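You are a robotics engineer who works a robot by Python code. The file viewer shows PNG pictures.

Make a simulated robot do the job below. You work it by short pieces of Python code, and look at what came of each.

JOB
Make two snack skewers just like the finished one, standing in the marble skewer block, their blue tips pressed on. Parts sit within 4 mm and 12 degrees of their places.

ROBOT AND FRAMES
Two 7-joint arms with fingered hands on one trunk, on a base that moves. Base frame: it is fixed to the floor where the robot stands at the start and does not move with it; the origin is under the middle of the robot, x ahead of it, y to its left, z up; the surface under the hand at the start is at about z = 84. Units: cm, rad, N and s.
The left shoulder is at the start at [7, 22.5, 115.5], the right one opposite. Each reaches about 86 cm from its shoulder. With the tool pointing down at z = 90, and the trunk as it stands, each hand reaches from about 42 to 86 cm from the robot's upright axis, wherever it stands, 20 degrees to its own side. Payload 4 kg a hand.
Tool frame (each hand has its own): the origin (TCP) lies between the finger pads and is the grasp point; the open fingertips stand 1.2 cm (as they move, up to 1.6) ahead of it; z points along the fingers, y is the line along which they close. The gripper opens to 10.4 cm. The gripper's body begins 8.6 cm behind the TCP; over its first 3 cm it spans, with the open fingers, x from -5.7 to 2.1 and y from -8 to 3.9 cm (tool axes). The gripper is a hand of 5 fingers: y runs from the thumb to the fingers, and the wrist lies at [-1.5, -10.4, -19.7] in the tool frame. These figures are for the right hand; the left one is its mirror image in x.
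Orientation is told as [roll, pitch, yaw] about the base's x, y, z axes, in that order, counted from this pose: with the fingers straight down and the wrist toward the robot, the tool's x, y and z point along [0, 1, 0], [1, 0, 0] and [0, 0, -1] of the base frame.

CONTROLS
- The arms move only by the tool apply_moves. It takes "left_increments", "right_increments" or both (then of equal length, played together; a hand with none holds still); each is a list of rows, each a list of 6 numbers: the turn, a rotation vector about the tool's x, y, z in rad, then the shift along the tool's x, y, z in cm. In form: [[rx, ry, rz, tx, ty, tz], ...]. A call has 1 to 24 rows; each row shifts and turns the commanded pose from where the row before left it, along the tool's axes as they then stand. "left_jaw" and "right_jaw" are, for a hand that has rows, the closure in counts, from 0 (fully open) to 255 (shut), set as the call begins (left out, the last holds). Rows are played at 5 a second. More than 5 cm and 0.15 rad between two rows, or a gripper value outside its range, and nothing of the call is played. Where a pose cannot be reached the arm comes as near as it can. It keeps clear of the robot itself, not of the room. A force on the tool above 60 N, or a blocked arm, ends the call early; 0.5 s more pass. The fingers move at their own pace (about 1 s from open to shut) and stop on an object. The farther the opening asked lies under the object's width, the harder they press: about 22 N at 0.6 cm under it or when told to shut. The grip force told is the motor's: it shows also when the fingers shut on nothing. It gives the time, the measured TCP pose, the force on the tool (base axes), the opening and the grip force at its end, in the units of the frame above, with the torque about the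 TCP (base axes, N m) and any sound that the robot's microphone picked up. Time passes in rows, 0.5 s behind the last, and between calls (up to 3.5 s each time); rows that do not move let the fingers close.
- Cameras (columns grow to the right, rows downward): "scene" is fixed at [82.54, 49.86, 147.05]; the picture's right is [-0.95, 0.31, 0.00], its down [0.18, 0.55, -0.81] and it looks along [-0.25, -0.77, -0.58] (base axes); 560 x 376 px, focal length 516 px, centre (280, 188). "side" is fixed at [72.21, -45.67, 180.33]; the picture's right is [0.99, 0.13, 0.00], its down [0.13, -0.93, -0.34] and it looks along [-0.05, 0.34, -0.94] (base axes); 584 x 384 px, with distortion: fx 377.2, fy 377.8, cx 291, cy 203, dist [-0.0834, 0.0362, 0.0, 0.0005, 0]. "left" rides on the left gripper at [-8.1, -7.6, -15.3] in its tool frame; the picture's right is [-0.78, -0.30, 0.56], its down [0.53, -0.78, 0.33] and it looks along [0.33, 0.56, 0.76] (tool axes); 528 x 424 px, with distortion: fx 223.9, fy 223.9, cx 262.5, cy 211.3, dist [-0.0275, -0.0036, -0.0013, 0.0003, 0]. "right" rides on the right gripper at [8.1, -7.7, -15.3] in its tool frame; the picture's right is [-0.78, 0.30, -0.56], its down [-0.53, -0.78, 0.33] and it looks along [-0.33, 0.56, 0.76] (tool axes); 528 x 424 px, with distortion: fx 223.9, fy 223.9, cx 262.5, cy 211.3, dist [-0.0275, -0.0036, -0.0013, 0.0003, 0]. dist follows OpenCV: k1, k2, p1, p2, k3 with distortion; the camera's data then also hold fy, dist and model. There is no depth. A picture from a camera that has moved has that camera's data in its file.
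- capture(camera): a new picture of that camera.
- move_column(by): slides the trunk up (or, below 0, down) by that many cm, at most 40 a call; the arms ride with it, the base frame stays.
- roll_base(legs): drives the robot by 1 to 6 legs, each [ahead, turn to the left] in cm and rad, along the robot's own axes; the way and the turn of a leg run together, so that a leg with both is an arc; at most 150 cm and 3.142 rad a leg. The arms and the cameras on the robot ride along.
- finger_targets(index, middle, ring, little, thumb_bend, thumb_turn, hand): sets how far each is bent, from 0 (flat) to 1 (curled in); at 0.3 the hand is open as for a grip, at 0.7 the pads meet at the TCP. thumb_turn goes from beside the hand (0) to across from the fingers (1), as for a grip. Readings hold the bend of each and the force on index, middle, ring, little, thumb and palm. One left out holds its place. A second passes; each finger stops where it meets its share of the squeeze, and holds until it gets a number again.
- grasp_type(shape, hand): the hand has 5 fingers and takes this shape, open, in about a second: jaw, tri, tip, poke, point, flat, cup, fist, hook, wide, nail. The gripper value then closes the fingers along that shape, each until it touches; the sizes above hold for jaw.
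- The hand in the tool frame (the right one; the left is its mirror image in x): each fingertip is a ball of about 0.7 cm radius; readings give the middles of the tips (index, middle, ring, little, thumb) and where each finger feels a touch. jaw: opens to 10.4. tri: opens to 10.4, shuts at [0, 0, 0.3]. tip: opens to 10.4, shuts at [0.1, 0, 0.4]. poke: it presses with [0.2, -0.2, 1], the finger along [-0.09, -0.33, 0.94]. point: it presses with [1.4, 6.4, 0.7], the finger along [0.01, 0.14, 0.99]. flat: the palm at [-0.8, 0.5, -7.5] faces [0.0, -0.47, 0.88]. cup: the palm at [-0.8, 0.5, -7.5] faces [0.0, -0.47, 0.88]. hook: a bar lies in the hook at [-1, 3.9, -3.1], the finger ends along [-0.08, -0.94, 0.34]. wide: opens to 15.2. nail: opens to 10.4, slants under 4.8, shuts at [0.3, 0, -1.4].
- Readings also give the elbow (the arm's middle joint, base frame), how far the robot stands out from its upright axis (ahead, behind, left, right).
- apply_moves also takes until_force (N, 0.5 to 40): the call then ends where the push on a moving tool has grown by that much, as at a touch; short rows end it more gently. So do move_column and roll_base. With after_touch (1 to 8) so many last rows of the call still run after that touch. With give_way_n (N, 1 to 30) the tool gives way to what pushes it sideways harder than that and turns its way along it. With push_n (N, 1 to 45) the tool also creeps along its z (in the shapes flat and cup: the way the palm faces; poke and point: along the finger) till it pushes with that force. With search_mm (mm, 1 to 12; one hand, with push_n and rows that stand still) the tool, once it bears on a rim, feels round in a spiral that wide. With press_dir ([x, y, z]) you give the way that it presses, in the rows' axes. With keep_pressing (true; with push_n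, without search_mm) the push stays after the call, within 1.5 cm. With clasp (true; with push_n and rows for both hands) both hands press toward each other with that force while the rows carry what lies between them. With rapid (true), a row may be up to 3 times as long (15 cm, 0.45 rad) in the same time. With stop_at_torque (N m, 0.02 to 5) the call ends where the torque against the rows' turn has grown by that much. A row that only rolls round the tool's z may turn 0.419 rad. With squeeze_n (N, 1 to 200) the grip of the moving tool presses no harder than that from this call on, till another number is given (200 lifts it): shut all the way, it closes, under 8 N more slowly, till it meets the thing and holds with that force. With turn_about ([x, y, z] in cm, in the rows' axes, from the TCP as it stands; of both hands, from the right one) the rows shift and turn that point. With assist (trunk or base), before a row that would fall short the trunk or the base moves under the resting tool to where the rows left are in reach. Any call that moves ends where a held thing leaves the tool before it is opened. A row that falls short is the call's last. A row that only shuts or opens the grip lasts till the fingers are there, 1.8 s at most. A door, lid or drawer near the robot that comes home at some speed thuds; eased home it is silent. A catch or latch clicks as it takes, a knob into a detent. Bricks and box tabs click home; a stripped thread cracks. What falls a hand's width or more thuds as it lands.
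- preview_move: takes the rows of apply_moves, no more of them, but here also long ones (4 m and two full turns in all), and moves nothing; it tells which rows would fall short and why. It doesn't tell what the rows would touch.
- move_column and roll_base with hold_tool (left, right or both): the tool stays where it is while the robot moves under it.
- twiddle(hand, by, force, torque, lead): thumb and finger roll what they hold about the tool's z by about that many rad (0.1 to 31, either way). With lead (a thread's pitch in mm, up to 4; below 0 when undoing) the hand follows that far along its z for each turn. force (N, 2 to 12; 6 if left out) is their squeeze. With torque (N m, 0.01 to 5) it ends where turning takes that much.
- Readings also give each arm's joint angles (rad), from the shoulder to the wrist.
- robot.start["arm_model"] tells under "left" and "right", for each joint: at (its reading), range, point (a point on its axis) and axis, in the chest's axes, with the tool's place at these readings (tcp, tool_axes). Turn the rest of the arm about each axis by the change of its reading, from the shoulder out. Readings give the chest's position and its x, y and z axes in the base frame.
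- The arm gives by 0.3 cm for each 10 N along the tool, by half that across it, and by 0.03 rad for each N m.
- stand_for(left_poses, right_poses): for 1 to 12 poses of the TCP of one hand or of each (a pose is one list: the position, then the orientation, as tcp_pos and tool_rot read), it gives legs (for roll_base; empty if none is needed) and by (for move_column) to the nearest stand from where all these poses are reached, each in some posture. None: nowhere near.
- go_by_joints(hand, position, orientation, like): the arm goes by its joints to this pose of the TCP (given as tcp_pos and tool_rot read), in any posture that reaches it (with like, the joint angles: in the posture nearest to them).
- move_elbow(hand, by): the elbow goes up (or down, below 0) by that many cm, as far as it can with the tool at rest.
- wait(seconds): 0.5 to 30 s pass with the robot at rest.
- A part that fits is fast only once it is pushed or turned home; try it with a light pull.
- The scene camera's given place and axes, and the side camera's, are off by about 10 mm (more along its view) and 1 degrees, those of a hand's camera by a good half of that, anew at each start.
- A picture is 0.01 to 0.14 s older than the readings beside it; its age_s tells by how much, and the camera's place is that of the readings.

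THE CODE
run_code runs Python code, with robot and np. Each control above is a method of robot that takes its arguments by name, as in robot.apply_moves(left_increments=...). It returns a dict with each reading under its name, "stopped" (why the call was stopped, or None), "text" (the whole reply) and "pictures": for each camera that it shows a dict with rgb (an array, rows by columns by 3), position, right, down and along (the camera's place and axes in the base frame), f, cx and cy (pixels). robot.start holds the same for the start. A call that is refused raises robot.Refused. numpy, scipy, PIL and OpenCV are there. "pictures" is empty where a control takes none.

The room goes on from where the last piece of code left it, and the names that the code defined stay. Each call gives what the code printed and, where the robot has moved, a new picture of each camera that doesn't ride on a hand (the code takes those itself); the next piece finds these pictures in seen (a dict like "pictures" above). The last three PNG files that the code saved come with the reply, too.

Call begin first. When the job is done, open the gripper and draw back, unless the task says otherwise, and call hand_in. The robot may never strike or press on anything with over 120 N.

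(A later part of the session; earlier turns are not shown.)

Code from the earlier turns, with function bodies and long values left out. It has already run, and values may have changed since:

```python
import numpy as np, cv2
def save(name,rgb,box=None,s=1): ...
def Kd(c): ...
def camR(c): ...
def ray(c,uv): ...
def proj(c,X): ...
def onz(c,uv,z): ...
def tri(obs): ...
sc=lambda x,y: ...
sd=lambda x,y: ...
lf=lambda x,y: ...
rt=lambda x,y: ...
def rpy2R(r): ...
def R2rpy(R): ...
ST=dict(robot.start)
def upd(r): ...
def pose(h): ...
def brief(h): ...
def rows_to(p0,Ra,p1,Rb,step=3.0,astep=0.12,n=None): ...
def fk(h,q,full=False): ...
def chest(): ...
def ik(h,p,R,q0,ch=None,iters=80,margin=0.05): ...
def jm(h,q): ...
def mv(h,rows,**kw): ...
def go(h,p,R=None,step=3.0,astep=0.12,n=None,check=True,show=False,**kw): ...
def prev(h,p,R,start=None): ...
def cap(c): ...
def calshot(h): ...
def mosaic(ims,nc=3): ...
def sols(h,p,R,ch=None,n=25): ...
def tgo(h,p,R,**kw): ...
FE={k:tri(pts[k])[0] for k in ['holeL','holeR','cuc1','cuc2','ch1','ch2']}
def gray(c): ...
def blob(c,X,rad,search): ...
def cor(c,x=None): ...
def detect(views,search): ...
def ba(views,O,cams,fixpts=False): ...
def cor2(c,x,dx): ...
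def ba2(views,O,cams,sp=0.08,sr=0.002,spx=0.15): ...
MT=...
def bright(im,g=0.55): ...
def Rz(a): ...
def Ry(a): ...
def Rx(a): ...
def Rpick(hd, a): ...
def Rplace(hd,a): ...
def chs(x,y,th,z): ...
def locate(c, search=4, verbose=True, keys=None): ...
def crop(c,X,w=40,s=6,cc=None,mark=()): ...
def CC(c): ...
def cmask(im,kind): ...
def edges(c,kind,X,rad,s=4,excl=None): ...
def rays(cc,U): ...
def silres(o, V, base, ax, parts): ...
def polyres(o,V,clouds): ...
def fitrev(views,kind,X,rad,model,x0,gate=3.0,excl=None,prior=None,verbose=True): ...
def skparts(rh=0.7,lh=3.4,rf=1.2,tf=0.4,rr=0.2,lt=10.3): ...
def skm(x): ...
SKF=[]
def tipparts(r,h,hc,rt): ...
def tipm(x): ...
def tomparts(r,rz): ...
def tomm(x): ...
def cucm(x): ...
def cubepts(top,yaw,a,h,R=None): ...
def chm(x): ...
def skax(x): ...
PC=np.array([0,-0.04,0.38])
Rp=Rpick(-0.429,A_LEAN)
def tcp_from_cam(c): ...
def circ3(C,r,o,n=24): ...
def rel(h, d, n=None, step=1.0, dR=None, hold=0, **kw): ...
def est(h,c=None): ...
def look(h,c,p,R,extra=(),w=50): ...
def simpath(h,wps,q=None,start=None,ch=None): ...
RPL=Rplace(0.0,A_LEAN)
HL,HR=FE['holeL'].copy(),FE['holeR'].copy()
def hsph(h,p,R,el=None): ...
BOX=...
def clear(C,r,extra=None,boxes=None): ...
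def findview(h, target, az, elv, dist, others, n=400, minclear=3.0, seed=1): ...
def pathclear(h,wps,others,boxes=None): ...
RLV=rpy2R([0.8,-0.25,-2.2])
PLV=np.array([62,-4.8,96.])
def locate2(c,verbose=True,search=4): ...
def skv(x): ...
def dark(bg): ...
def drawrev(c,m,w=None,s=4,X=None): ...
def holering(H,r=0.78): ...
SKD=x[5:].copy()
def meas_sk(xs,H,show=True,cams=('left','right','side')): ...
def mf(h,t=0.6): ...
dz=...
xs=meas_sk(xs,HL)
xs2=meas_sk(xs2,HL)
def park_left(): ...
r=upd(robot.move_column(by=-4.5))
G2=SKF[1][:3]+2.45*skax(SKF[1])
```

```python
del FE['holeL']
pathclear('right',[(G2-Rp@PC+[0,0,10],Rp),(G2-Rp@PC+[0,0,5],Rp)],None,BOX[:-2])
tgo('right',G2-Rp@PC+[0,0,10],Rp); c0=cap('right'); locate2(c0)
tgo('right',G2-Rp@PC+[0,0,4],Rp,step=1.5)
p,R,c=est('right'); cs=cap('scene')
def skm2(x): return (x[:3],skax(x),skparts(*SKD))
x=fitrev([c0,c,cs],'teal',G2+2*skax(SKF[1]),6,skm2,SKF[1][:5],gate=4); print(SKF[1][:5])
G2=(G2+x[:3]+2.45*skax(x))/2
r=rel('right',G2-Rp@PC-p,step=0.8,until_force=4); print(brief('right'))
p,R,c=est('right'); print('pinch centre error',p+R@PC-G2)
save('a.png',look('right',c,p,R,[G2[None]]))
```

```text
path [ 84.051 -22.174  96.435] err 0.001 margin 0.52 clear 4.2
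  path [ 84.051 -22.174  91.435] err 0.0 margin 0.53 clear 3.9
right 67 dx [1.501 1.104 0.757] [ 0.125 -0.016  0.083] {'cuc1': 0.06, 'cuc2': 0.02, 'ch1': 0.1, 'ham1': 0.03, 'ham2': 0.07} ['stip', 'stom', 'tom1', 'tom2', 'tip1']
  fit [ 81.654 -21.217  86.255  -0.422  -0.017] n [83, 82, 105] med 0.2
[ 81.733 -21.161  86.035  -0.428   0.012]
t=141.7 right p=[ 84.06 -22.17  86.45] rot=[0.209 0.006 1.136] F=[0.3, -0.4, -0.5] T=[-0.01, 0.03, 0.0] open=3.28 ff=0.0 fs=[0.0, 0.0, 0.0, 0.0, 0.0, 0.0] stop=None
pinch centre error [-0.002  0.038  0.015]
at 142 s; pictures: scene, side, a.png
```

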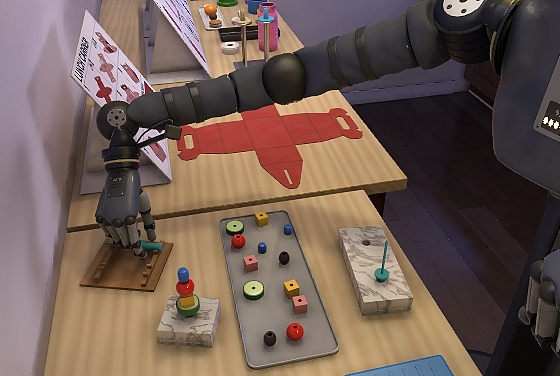

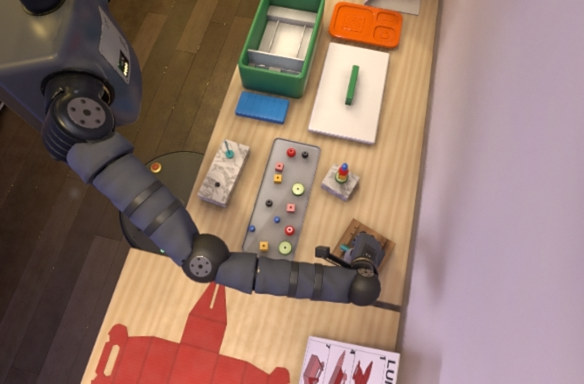

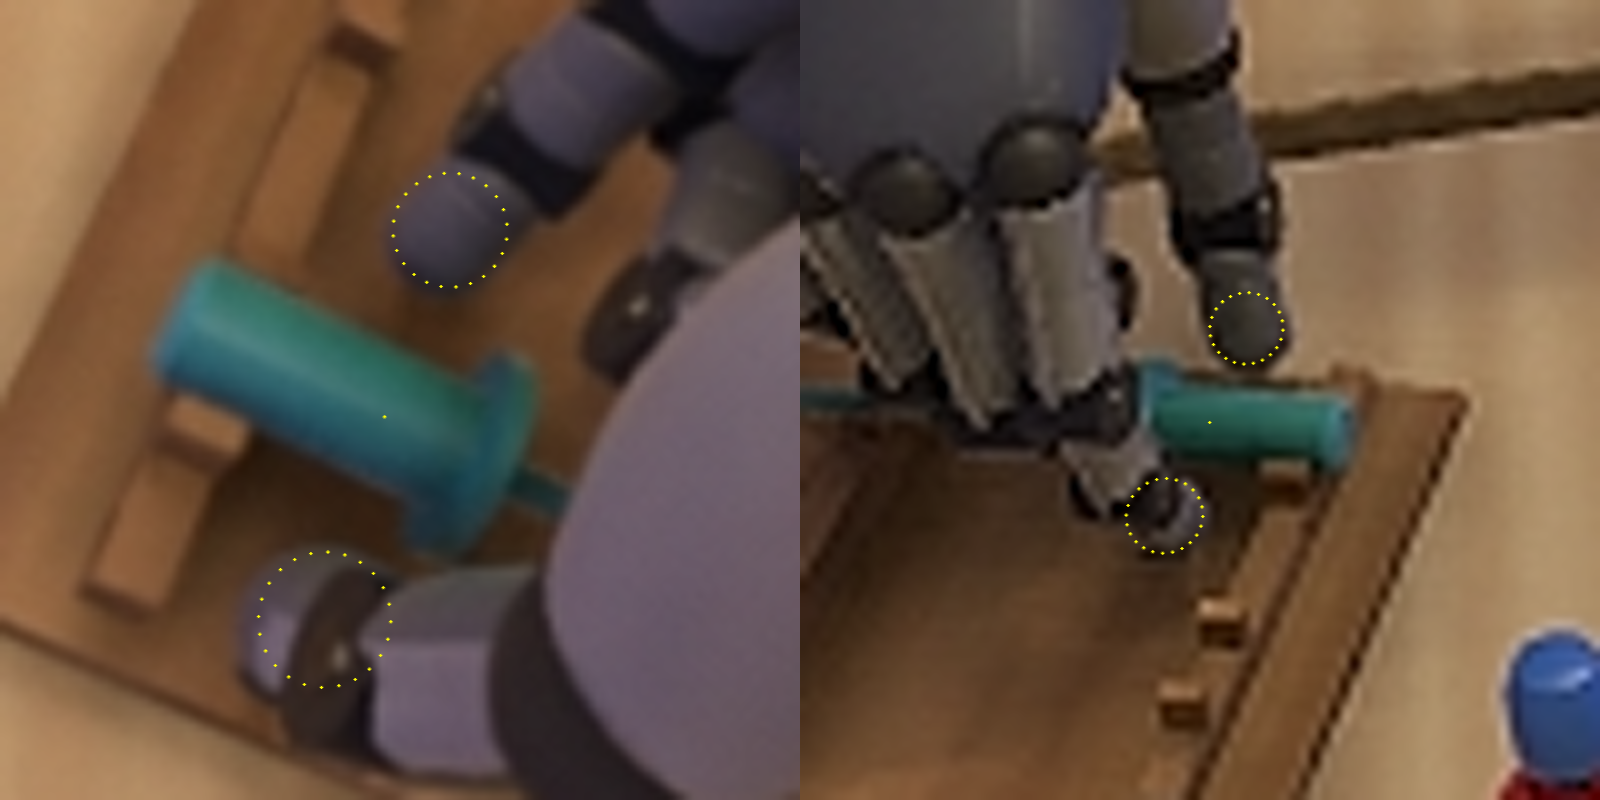

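```python
r=mv('right',[[0]*6]*6,right_jaw=255,squeeze_n=6); print(brief('right'),ST['right_fingertips'])
r=mv('right',[[0]*6]*3,right_jaw=255,squeeze_n=11); print(brief('right'),ST['right_fingertips'])
r=rel('right',[0,0,1.5],step=0.4,until_force=5); print(brief('right'),r.get('right_touch'))
p,R,c=est('right'); save('a.png',look('right',c,p,R))
```

```text
t=144.2 right p=[ 84.05 -22.15  86.47] rot=[0.209 0.006 1.138] F=[0.3, -0.4, -0.4] T=[-0.04, 0.04, 0.03] open=0.93 ff=5.9 fs=[5.9, 0.0, 0.1, 0.0, 5.5, 0.1] stop=None [[0.05, 0.99, 0.44], [-0.8, -0.33, -5.75], [-2.49, -0.66, -6.51], [-3.66, -0.54, -6.96], [0.01, -1.46, 0.23]]
t=144.9 right p=[ 84.05 -22.15  86.47] rot=[0.209 0.006 1.136] F=[0.3, 0.3, 0.6] T=[-0.02, 0.01, -0.01] open=0.92 ff=11.1 fs=[9.9, 0.1, 0.1, 0.0, 9.8, 0.1] stop=None [[0.27, 0.93, 0.41], [-0.82, -0.22, -5.7], [-2.5, -0.41, -6.43], [-3.66, -0.55, -7.05], [0.04, -1.42, 0.28]]
t=146.1 right p=[ 84.   -22.24  87.99] rot=[0.209 0.006 1.138] F=[-0.4, 0.5, 0.2] T=[0.0, -0.01, -0.02] open=0.94 ff=11.1 fs=[10.0, 0.1, 0.1, 0.1, 9.9, 0.1] stop=None [[0.11, 0.56, 0.37], None, None, None, [-0.06, -0.9, 0.28]]
at 146 s; pictures: scene, side, a.png
```

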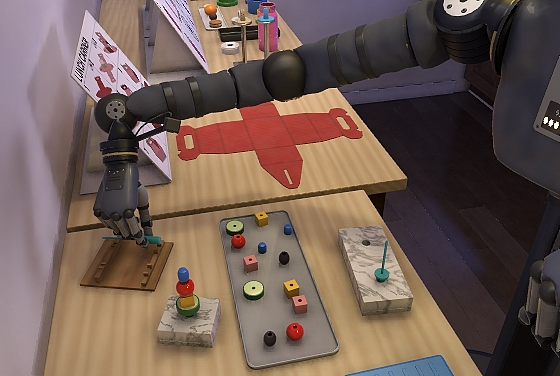

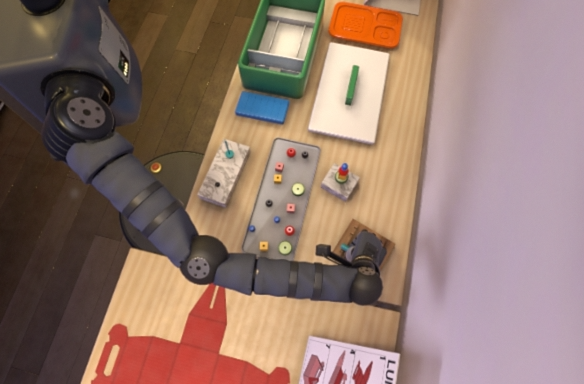

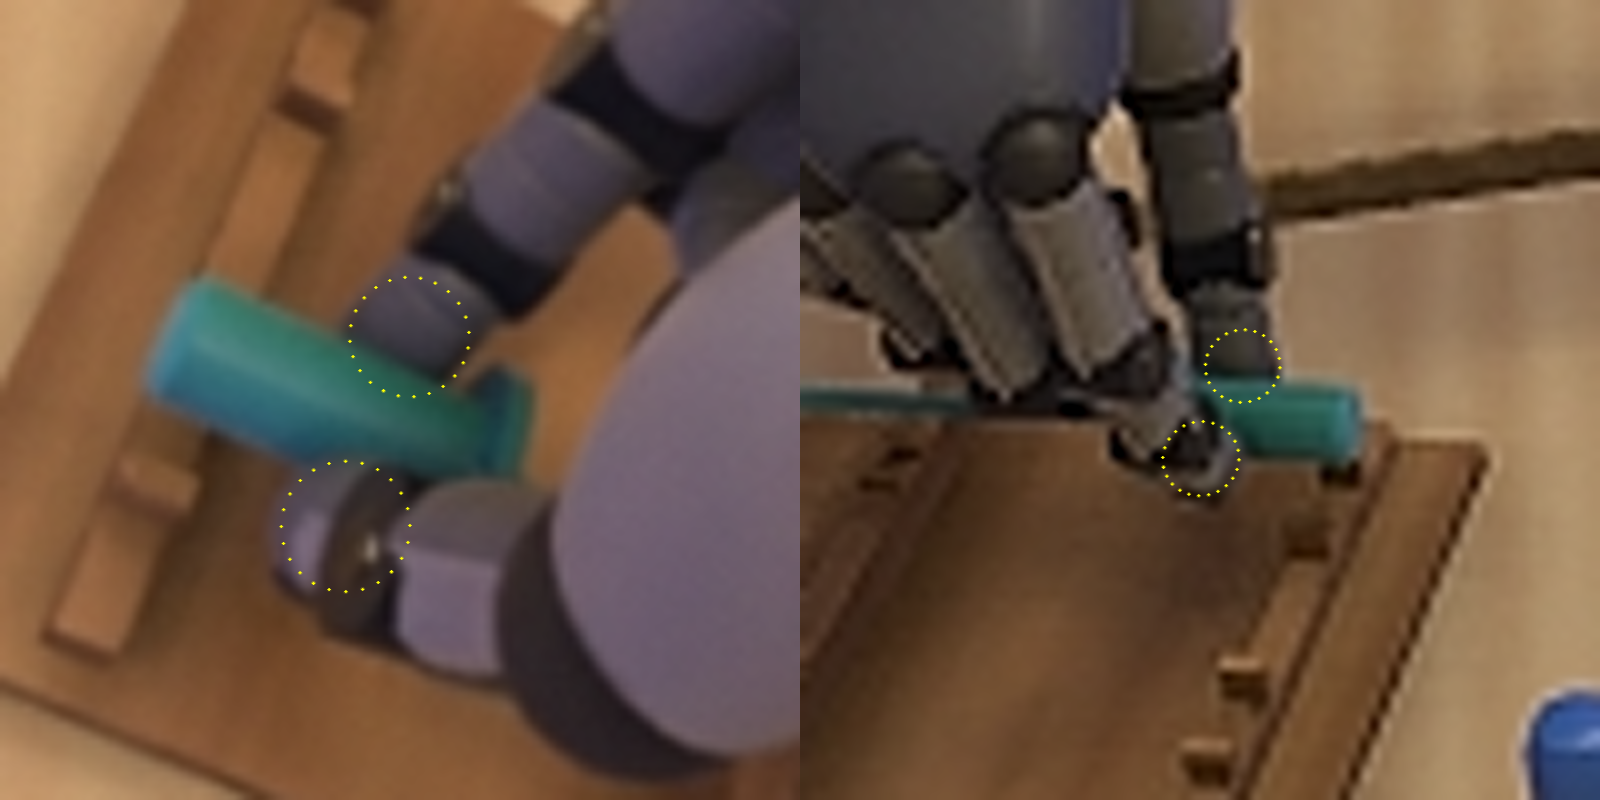

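```python
r=rel('right',[-1,0.5,6],step=1.2)
tgo('right',[78,-17,104],Rp,step=2)
r=upd(robot.roll_base(legs=[[-15.2,-0.35],[-4,0]])); print(r['stopped'],ST['robot x, y, heading'],ST['chest position'])
r=upd(robot.move_column(by=4)); print(r['stopped'],ST['chest position'])
print(brief('right'))
tgo('right',[49,-16,104],RPL,step=2,astep=0.09); print(brief('right'),ST['right_joint angles'],ST['right_elbow'])
tgo('right',HR+[0,0,2.45+4]-RPL@PC,RPL,step=1.5); print(brief('right'),ST['right_joint angles'],ST['right_elbow'])
Cs,rs_=[],[]
for dz in [0,-3,-6]:
    p,R=pose('right'); C,r=hsph('right',p+[0,0,dz],R,ST['right_elbow']); Cs.append(C); rs_.append(r)
Cs.append(np.array([[HR[0],HR[1],z] for z in np.arange(88,103,2.)])); rs_.append(np.ones(len(Cs[-1])))
OT=(np.vstack(Cs),np.concatenate(rs_))
for PLV2,RLV2 in [(np.array([63,-12,96.5]),RLV),(np.array([62,-13,96.5]),rpy2R([0.8,-0.25,-2.3])),(np.array([63,-10,96.5]),rpy2R([0.8,-0.25,-2.3]))]:
    print('cam',PLV2+RLV2@MT['left'])
    pathclear('left',[([58,12,114],rpy2R([0,0,-1.2])),(PLV2+[2,6,10],RLV2),(PLV2,RLV2)],OT)
```

```text
None [-3.95, 0.1, 0.001] [-3.74, 0.19, 122.31]
None [-3.72, 0.22, 126.37]
t=153.2 right p=[ 48.99 -39.8  107.85] rot=[0.21  0.002 0.793] F=[-0.1, -0.2, -0.1] T=[-0.01, -0.01, -0.01] open=0.8 ff=11.1 fs=[10.1, 0.0, 0.1, 0.0, 10.1, 0.0] stop=None
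t=157.8 right p=[ 48.99 -15.88 104.1 ] rot=[-1.362 -0.004  1.567] F=[-0.1, 0.2, -0.6] T=[-0.01, 0.0, -0.02] open=0.8 ff=11.0 fs=[10.0, 0.1, 0.0, 0.1, 10.1, 0.0] stop=None [0.19, 0.958, -0.583, 2.231, 0.269, -0.351, -0.81] [8.64, -48.69, 107.27]
t=159.9 right p=[46.46 -9.51 93.67] rot=[-1.362 -0.001  1.572] F=[-0.5, 0.6, 0.5] T=[-0.01, 0.01, 0.0] open=0.8 ff=11.0 fs=[10.0, 0.0, 0.0, 0.1, 9.9, 0.0] stop=None [0.007, 0.649, -0.648, 2.058, -0.014, -0.257, -0.913] [5.05, -41.44, 99.3]
cam [54.576  4.738 99.242]
  path [ 58.  12. 114.] err 0.0 margin 0.36 clear 16.1
  path [ 65.   -6.  106.5] err 0.0 margin 0.47 clear 11.2
  path [ 63.  -12.   96.5] err 0.001 margin 0.33 clear 4.6
cam [55.289  4.496 99.242]
  path [ 58.  12. 114.] err 0.0 margin 0.36 clear 16.1
  path [ 64.   -7.  106.5] err 0.0 margin 0.42 clear 11.3
  path [ 62.  -13.   96.5] err 0.001 margin 0.27 clear 5.0
cam [56.289  7.496 99.242]
  path [ 58.  12. 114.] err 0.0 margin 0.36 clear 16.1
  path [ 65.   -4.  106.5] err 0.001 margin 0.45 clear 9.8
  path [ 63.  -10.   96.5] err 0.001 margin 0.3 clear 7.6
at 160 s; pictures: scene, side
```

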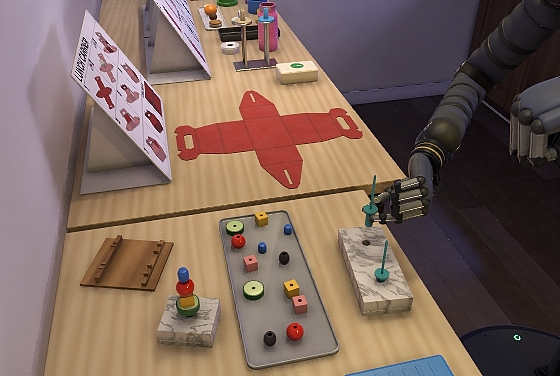

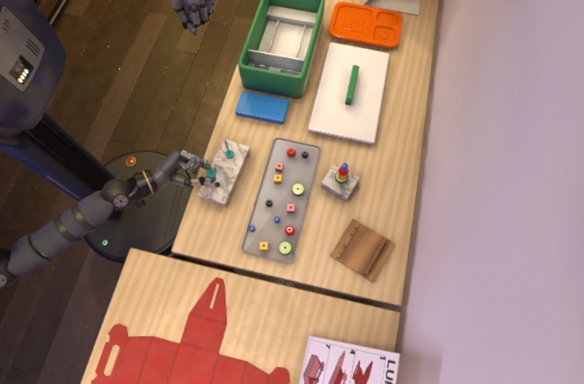

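```python
cs=cap('scene')
PLV2,RLV2=np.array([62,-13,96.5]),rpy2R([0.8,-0.25,-2.3])
for p,R in [([58,12,114],rpy2R([0,0,-1.2])),(PLV2+[2,6,10],RLV2),(PLV2,RLV2)]:
    if not tgo('left',p,R): break
print(brief('right'),ST['right_fingertips'],ST.get('right_touch'))
cl=cap('left'); locate2(cl); cr=cap('right'); locate2(cr); cd=cap('side')
p,R=pose('right'); b0=p+R@PC-[0,0,2.45]
xs=fitrev([cl,cr,cd,cs],'teal',b0+[0,0,5],7,skv,np.r_[b0,0,0],gate=12)
print('bottom-hole',xs[:3]-HR, 'pinch',p+R@PC-HR)
mk=drawrev(cl,skv(xs))+[holering(HR,0.73)]
save('a.png',np.vstack([np.hstack([crop(cl,b0+[0,0,-1],80,5,mark=mk),crop(cr,b0+[0,0,1],100,4,mark=mk)]),np.hstack([crop(cl,b0+[0,0,8],80,5,mark=mk),crop(cs,b0+[0,0,3],40,10,mark=mk)])]))
```

```text
t=165.9 right p=[46.51 -9.36 93.73] rot=[-1.362 -0.001  1.572] F=[0.7, 1.0, -0.2] T=[0.0, 0.02, -0.01] open=0.81 ff=11.4 fs=[10.0, 0.0, 0.0, 0.0, 10.1, 0.1] stop=None [[0.15, 0.98, 0.37], [-0.82, -0.22, -5.7], [-2.49, -0.38, -6.66], [-3.66, -0.55, -7.05], [0.11, -1.35, 0.29]] [[0.21, 0.49, 0.49], None, None, None, [0.11, -0.84, 0.32]]
left 75 dx [ 3.175 -3.885  1.28 ] [-0.071  0.01   0.034] {'holeR': 0.06, 'cuc1': 0.13, 'cuc2': 0.3, 'ch1': 0.04, 'ham2': 0.19} ['tom2', 'tip1', 'tip2']
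right 76 dx [1.764 0.735 0.252] [-0.053 -0.035 -0.139] {} ['stip', 'stom', 'tom1', 'tom2', 'tip1', 'tip2']
  fit [46.92  -9.777 91.101  0.01   0.018] n [419, 95, 47, 112] med 0.13
bottom-hole [-0.079 -0.148  3.999] pinch [-0.117  0.229  6.549]
at 166 s; pictures: scene, side, a.png
```

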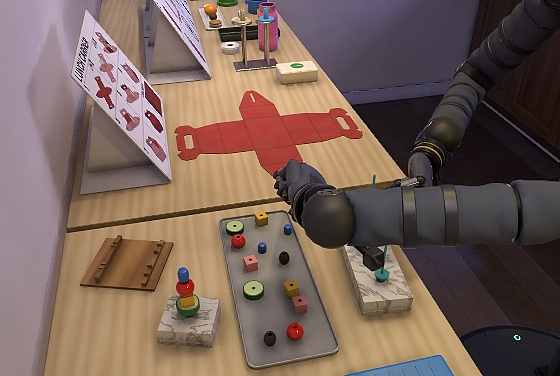

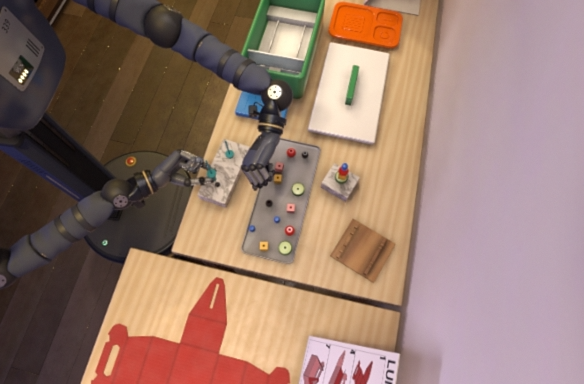

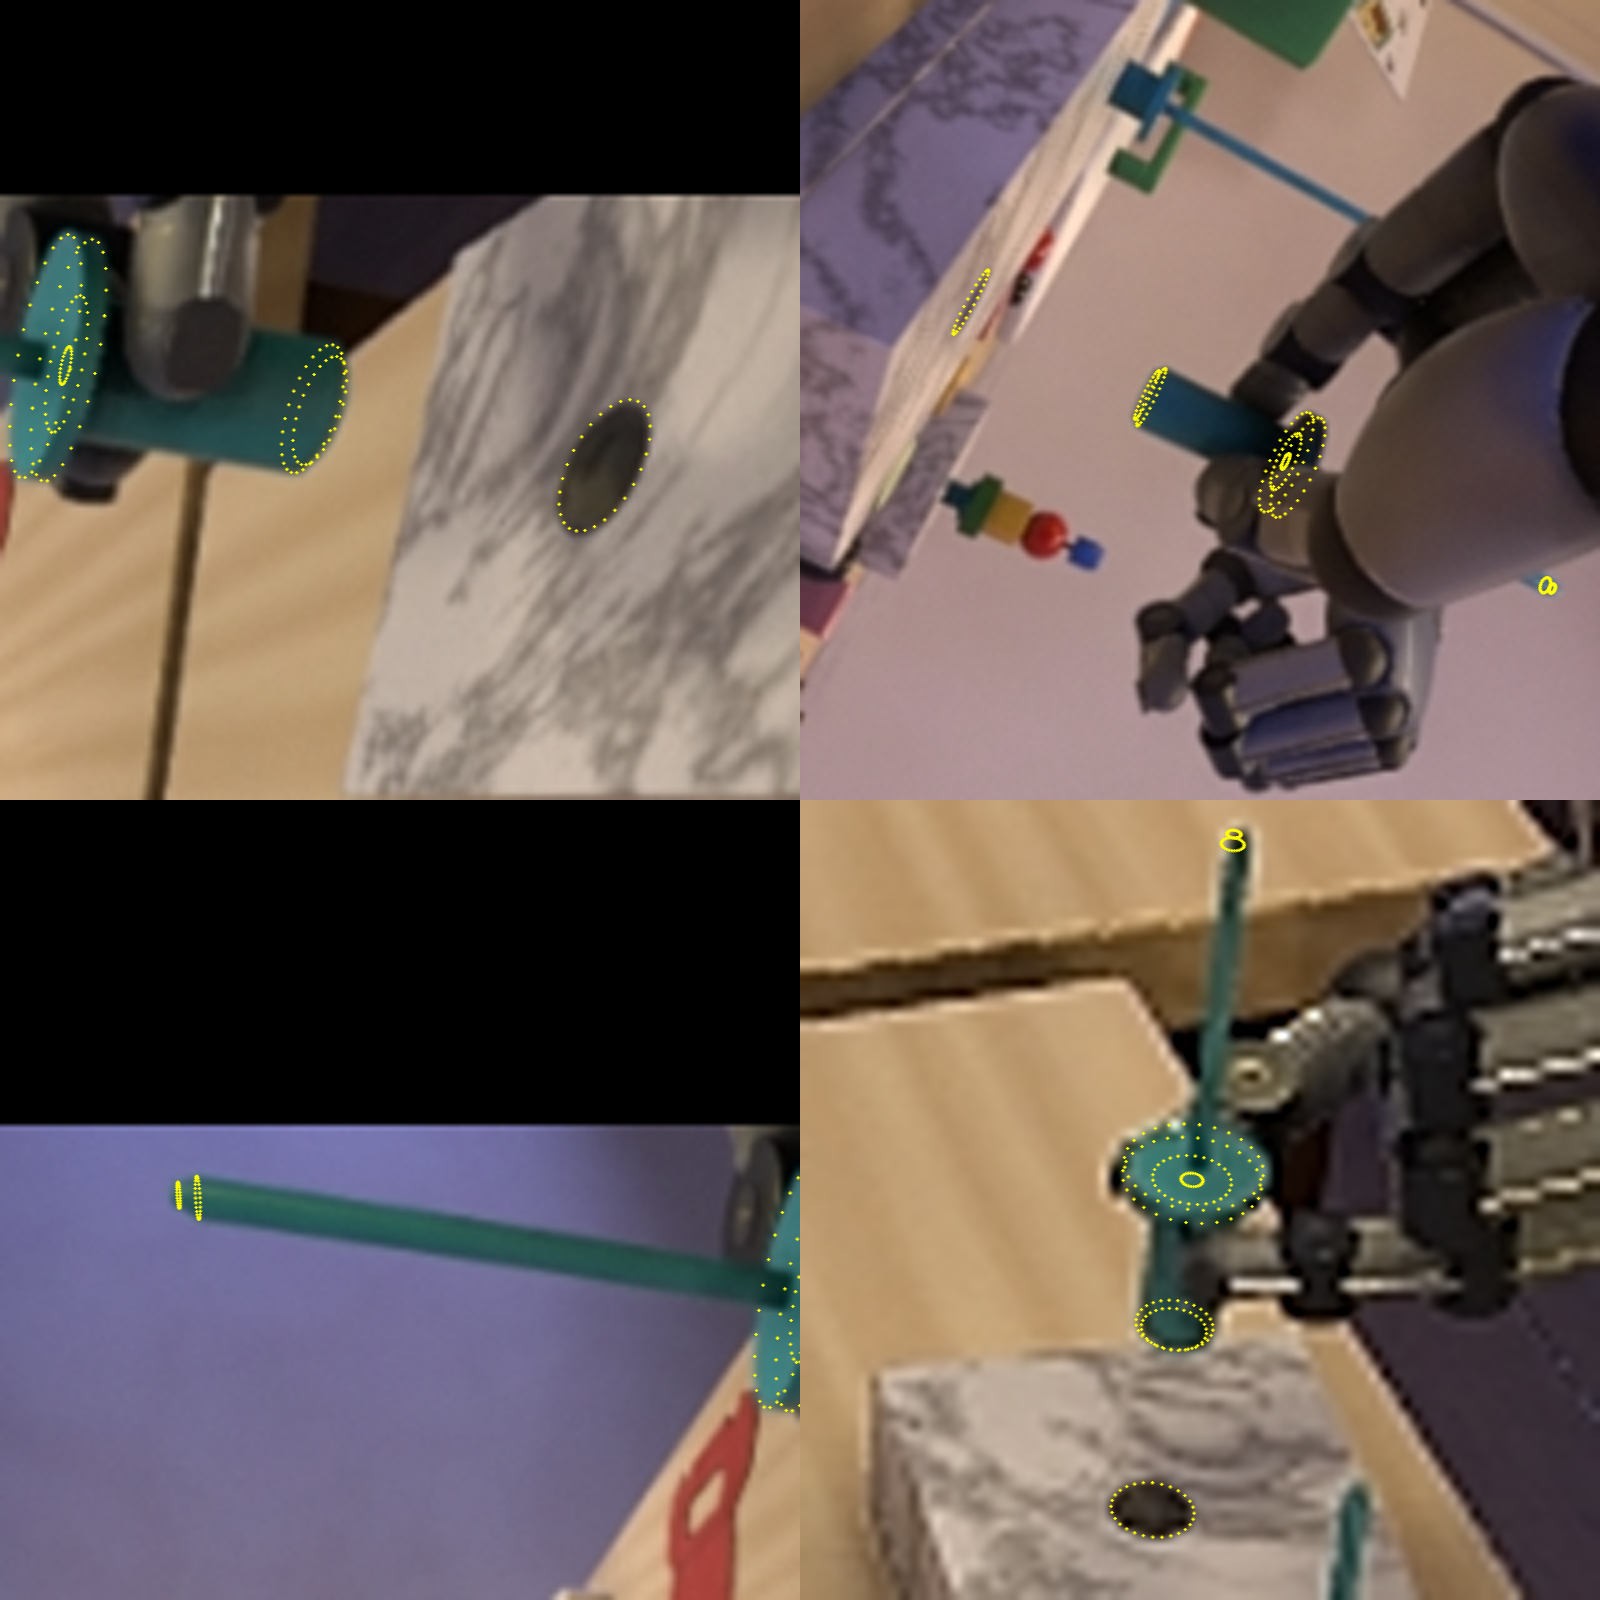

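```python
d=HR+[0,0,0.3]-xs[:3]
r=rel('right',d,step=0.6,until_force=4); print(brief('right'),ST['right_joint angles'],ST['right_elbow'])
xs[:3]+=d; xs=meas_sk(xs,HR)
```

```text
t=167.9 right p=[46.63 -9.62 90.05] rot=[-1.362 -0.001  1.572] F=[0.7, -0.4, 1.2] T=[-0.01, -0.01, -0.04] open=0.81 ff=10.5 fs=[10.1, 0.0, 0.0, 0.0, 10.1, 0.0] stop=None [-0.021, 0.604, -0.648, 1.948, -0.054, -0.157, -0.927] [4.2, -40.02, 98.12]
  fit [47.03  -9.798 87.379  0.052  0.002] n [221, 51, 34] med 0.49
bottom-hole [ 0.031 -0.169  0.277] tilt [0.052 0.002]  left only [0.117 0.051 0.404] [ 0.045 -0.019]
at 168 s; pictures: scene, side, a.png
```

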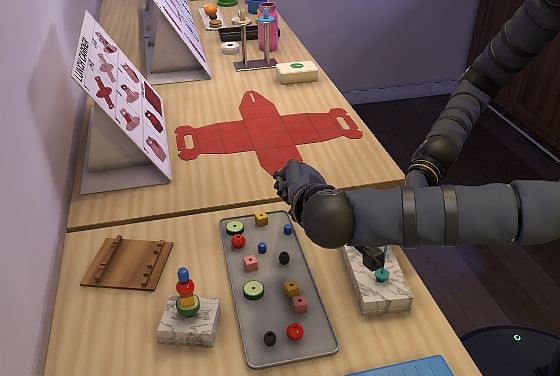

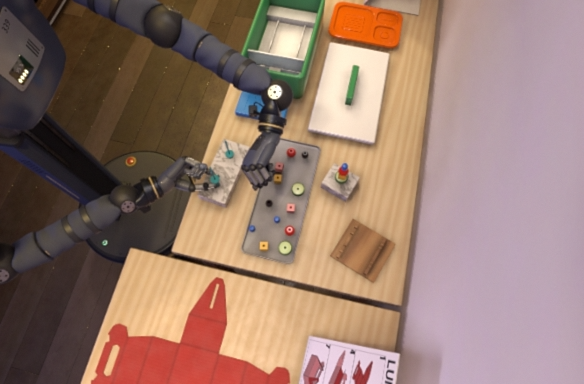

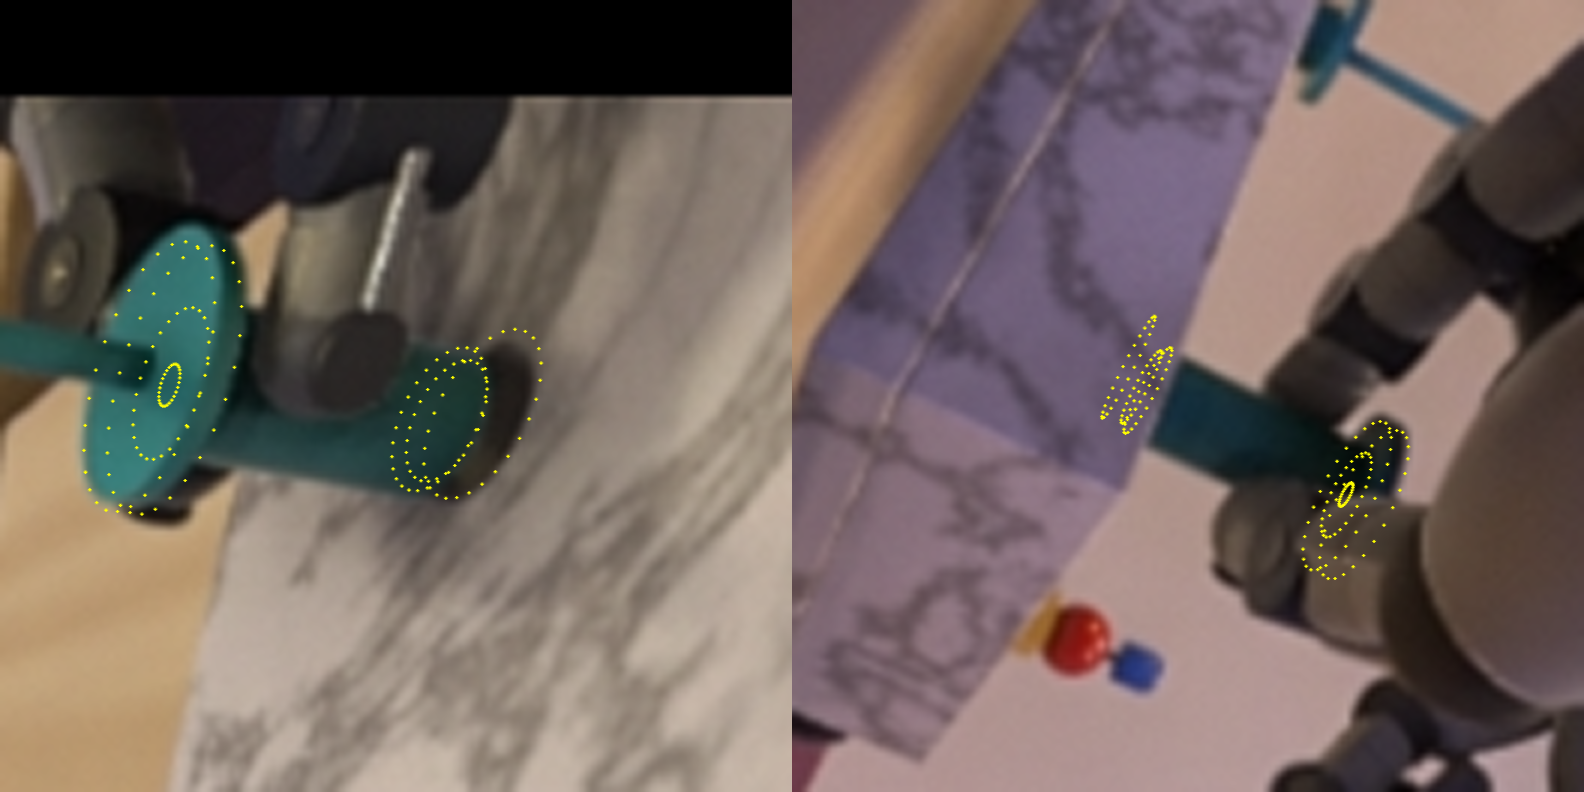

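```python
def fitsk(vs,xs):
    best=None
    for t in [(0,0),(0.04,0),(-0.04,0),(0,0.04),(0,-0.04)]:
        x0=xs.copy(); x0[3:5]=t
        x=fitrev(vs,'teal',xs[:3]+[0,0,5],7,skv,x0,gate=10,verbose=False); x=fitrev(vs,'teal',xs[:3]+[0,0,5],7,skv,x,gate=3,verbose=False)
        sc_=0
        for c in vs:
            U=edges(c,'teal',xs[:3]+[0,0,5],7)
            if len(U): sc_+=np.exp(-(silres(*rays(CC(c),U),*skv(x))*c['f']/0.4)**2).sum()
        if best is None or sc_>best[0]: best=(sc_,x)
    return best
def meas_sk(xs,H,show=True,cams=('left','right','side')):
    cl=cap('left'); locate2(cl,False); cr=cap('right'); locate2(cr,False); cd=cap('side')
    vs=[v for v in [cl,cr,cd] if v['cam'] in cams]
    s,x=fitsk(vs,xs)
    xl=fitrev([cl],'teal',xs[:3]+[0,0,5],7,skv,x,gate=3,verbose=False)
    print('score',round(s),'bottom-hole',x[:3]-H,'tilt',x[3:],' left only',xl[:3]-H,xl[3:])
    if show:
        mk=drawrev(cl,skv(x))+[holering(H,0.73)]
        save('a.png',np.hstack([crop(cl,H+[0,0,1],66,6,mark=mk),crop(cr,H+[0,0,1],66,6,mark=mk)]))
    return x
xs=meas_sk(xs,HR)
```

```text
score 336 bottom-hole [ 0.11  -0.161  0.314] tilt [0.011 0.02 ]  left only [ 0.167 -0.045  0.378] [0.009 0.016]
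at 168 s; pictures: a.png
```

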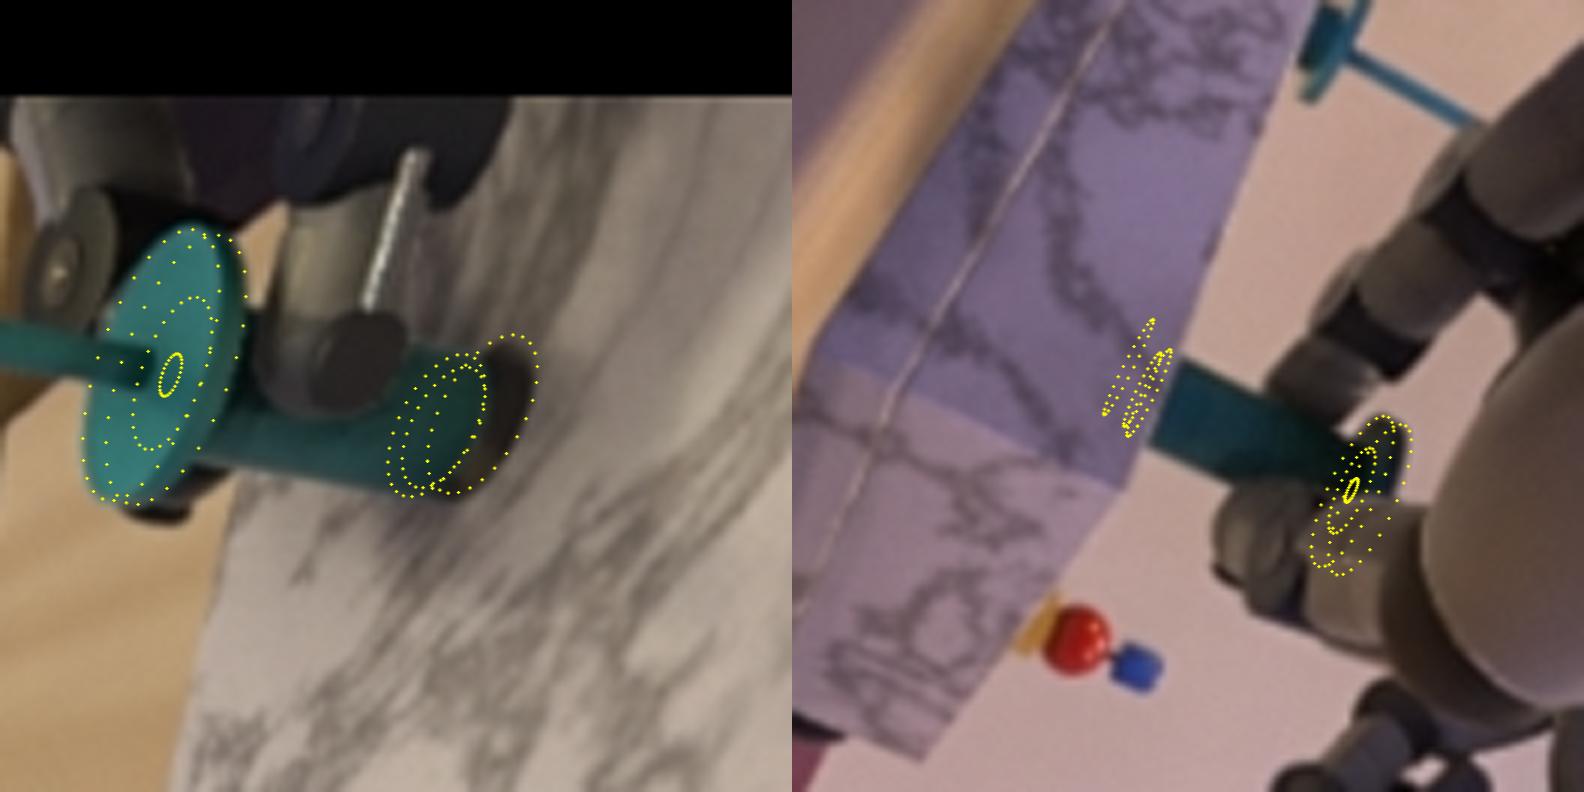

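```python
r=rel('right',[-0.1,0.17,-0.1],n=2); xs[:3]+=[-0.1,0.17,-0.1]; xs=meas_sk(xs,HR,False)
if np.linalg.norm(xs[:2]-HR[:2])>0.09:
    d=np.r_[(HR[:2]-xs[:2])*0.8,0]; rel('right',d,n=1); xs[:3]+=d; xs=meas_sk(xs,HR,False)
dz=0
for i in range(5):
    r=rel('right',[0,0,-0.15],n=2,hold=3); dz+=0.15; print(ST['right_tcp_pos'],r.get('right_mean force'),ST['right_finger forces'])
    if np.linalg.norm(r['right_mean force'])>2.0: break
xs[2]-=dz; xs=meas_sk(xs,HR)
```

```text
score 338 bottom-hole [-0.028  0.047  0.314] tilt [0.011 0.018]  left only [0.014 0.133 0.359] [0.01  0.015]
[46.48, -9.24, 89.93] [0.14, -0.29, 0.09] [10.1, 0.1, 0.0, 0.0, 10.2, 0.0]
[46.48, -9.31, 89.72] [0.01, 0.23, 0.4] [10.1, 0.0, 0.0, 0.1, 10.1, 0.0]
[46.56, -9.25, 89.5] [0.31, -0.09, -0.03] [10.2, 0.0, 0.0, 0.0, 10.2, 0.1]
[46.58, -9.28, 89.33] [0.23, -0.09, -0.54] [10.1, 0.1, 0.0, 0.0, 10.2, 0.0]
[46.49, -9.28, 89.16] [0.06, -0.07, 0.28] [10.1, 0.0, 0.0, 0.0, 10.2, 0.0]
score 290 bottom-hole [ 0.059  0.069 -0.459] tilt [0.006 0.033]  left only [ 0.071  0.092 -0.436] [0.01  0.039]
at 174 s; pictures: scene, side, a.png
```

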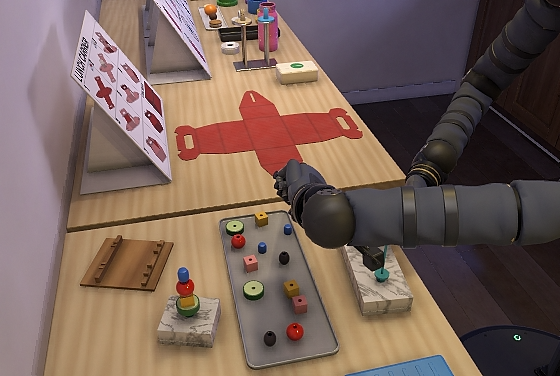

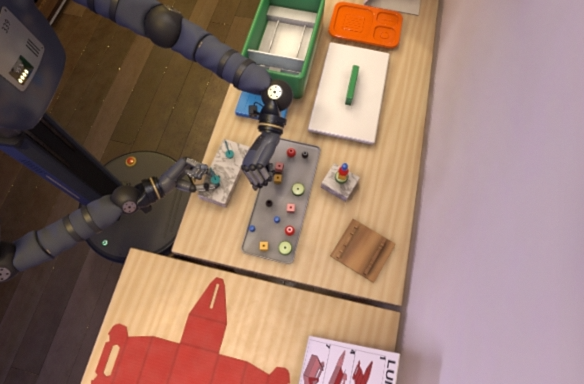

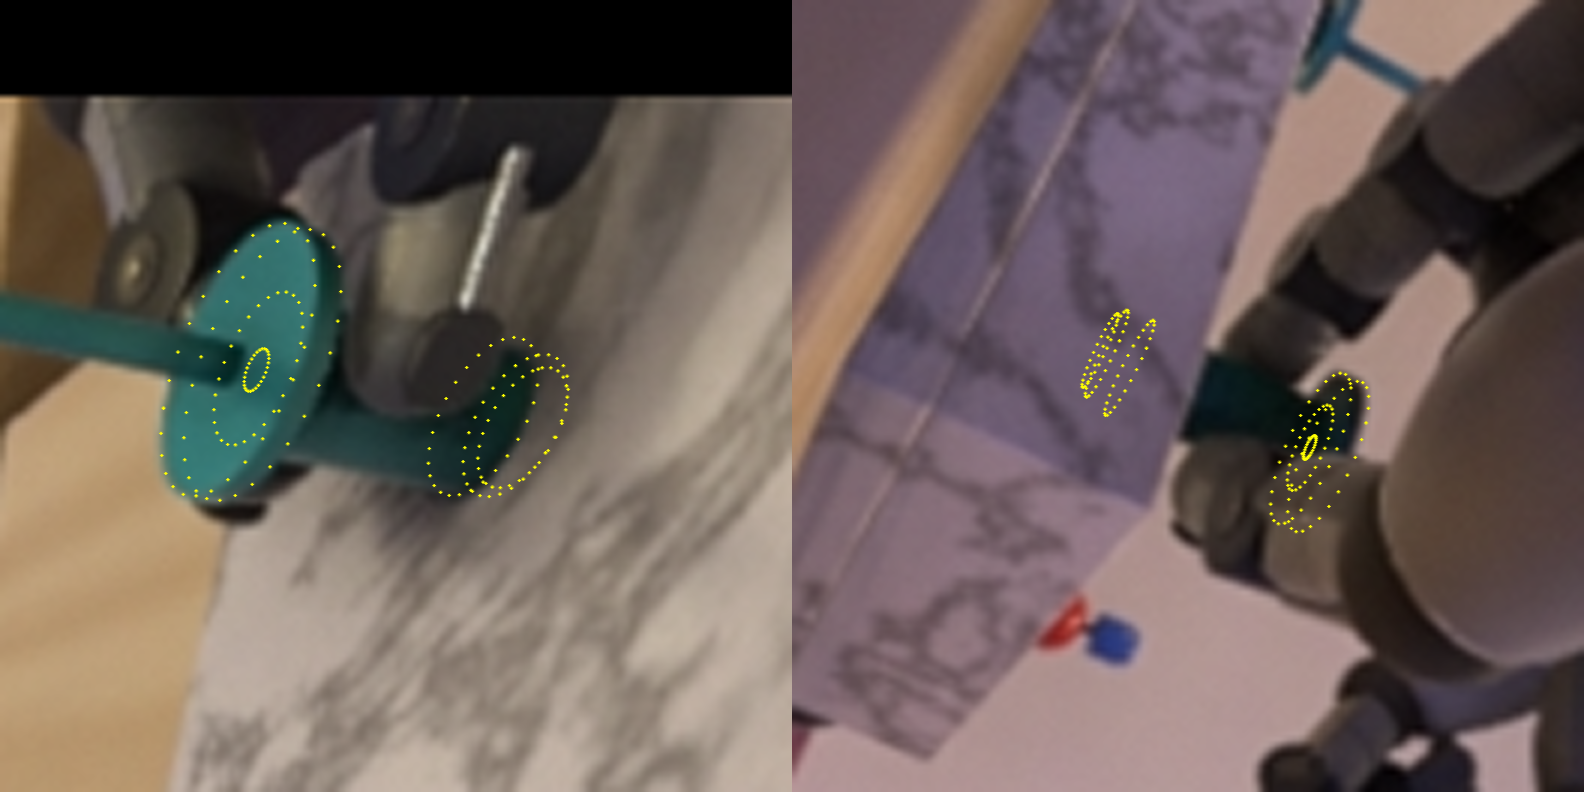

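```python
dz=0; ok=True
for i in range(4):
    r=rel('right',[0,-0.02,-0.26],n=2,hold=3); dz+=0.26; print(ST['right_tcp_pos'],r.get('right_mean force'),ST['right_finger forces'])
    if np.linalg.norm(r['right_mean force'])>2.5: ok=False; break
xs[2]-=dz; xs=meas_sk(xs,HR)
if ok and xs[2]-HR[2]<-1.3:
    r=mv('right',[[0]*6]*4,right_jaw=172); print(brief('right'))
    r=rel('right',[-3.5,0,0.8],step=0.7,until_force=4); print(brief('right'))
    r=rel('right',[-1,-2,8],step=1.5); print(brief('right'))
    xs2=xs.copy(); xs2[2]=84.95; xs2[3:]=0
    SKR=meas_sk(xs2,HR)
```

```text
[46.61, -9.33, 88.87] [-0.02, -0.05, 0.34] [10.1, 0.0, 0.1, 0.0, 10.0, 0.0]
[46.67, -9.44, 88.72] [0.07, 0.3, 0.05] [10.3, 0.0, 0.0, 0.1, 10.0, 0.0]
[46.55, -9.33, 88.42] [0.6, 0.27, -0.22] [10.1, 0.0, 0.0, 0.1, 10.1, 0.0]
[46.66, -9.23, 88.29] [0.4, -0.04, 0.34] [10.4, 0.0, 0.0, 0.0, 10.0, 0.0]
score 261 bottom-hole [ 0.069  0.005 -1.508] tilt [-0.005  0.02 ]  left only [ 0.061 -0.01  -1.491] [0.002 0.033]
t=180.3 right p=[46.65 -9.24 88.3 ] rot=[-1.36  -0.001  1.572] F=[-0.6, -0.5, -0.5] T=[0.01, 0.03, 0.0] open=3.56 ff=0.0 fs=[0.1, 0.0, 0.1, 0.0, 0.0, 0.1] stop=None
t=182.1 right p=[42.98 -9.46 89.13] rot=[-1.361  0.     1.573] F=[0.9, -0.1, -0.9] T=[0.01, 0.07, -0.01] open=3.56 ff=0.1 fs=[0.1, 0.0, 0.1, 0.1, 0.0, 0.0] stop=None
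t=183.7 right p=[ 41.93 -11.4   96.89] rot=[-1.36   0.     1.573] F=[1.1, -0.4, 1.1] T=[0.02, -0.03, 0.01] open=3.56 ff=0.1 fs=[0.1, 0.1, 0.0, 0.0, 0.1, 0.0] stop=None
score 398 bottom-hole [ 0.054  0.025 -2.166] tilt [0.    0.002]  left only [ 0.107  0.118 -2.11 ] [-0.003 -0.003]
at 184 s; pictures: scene, side, a.png
```

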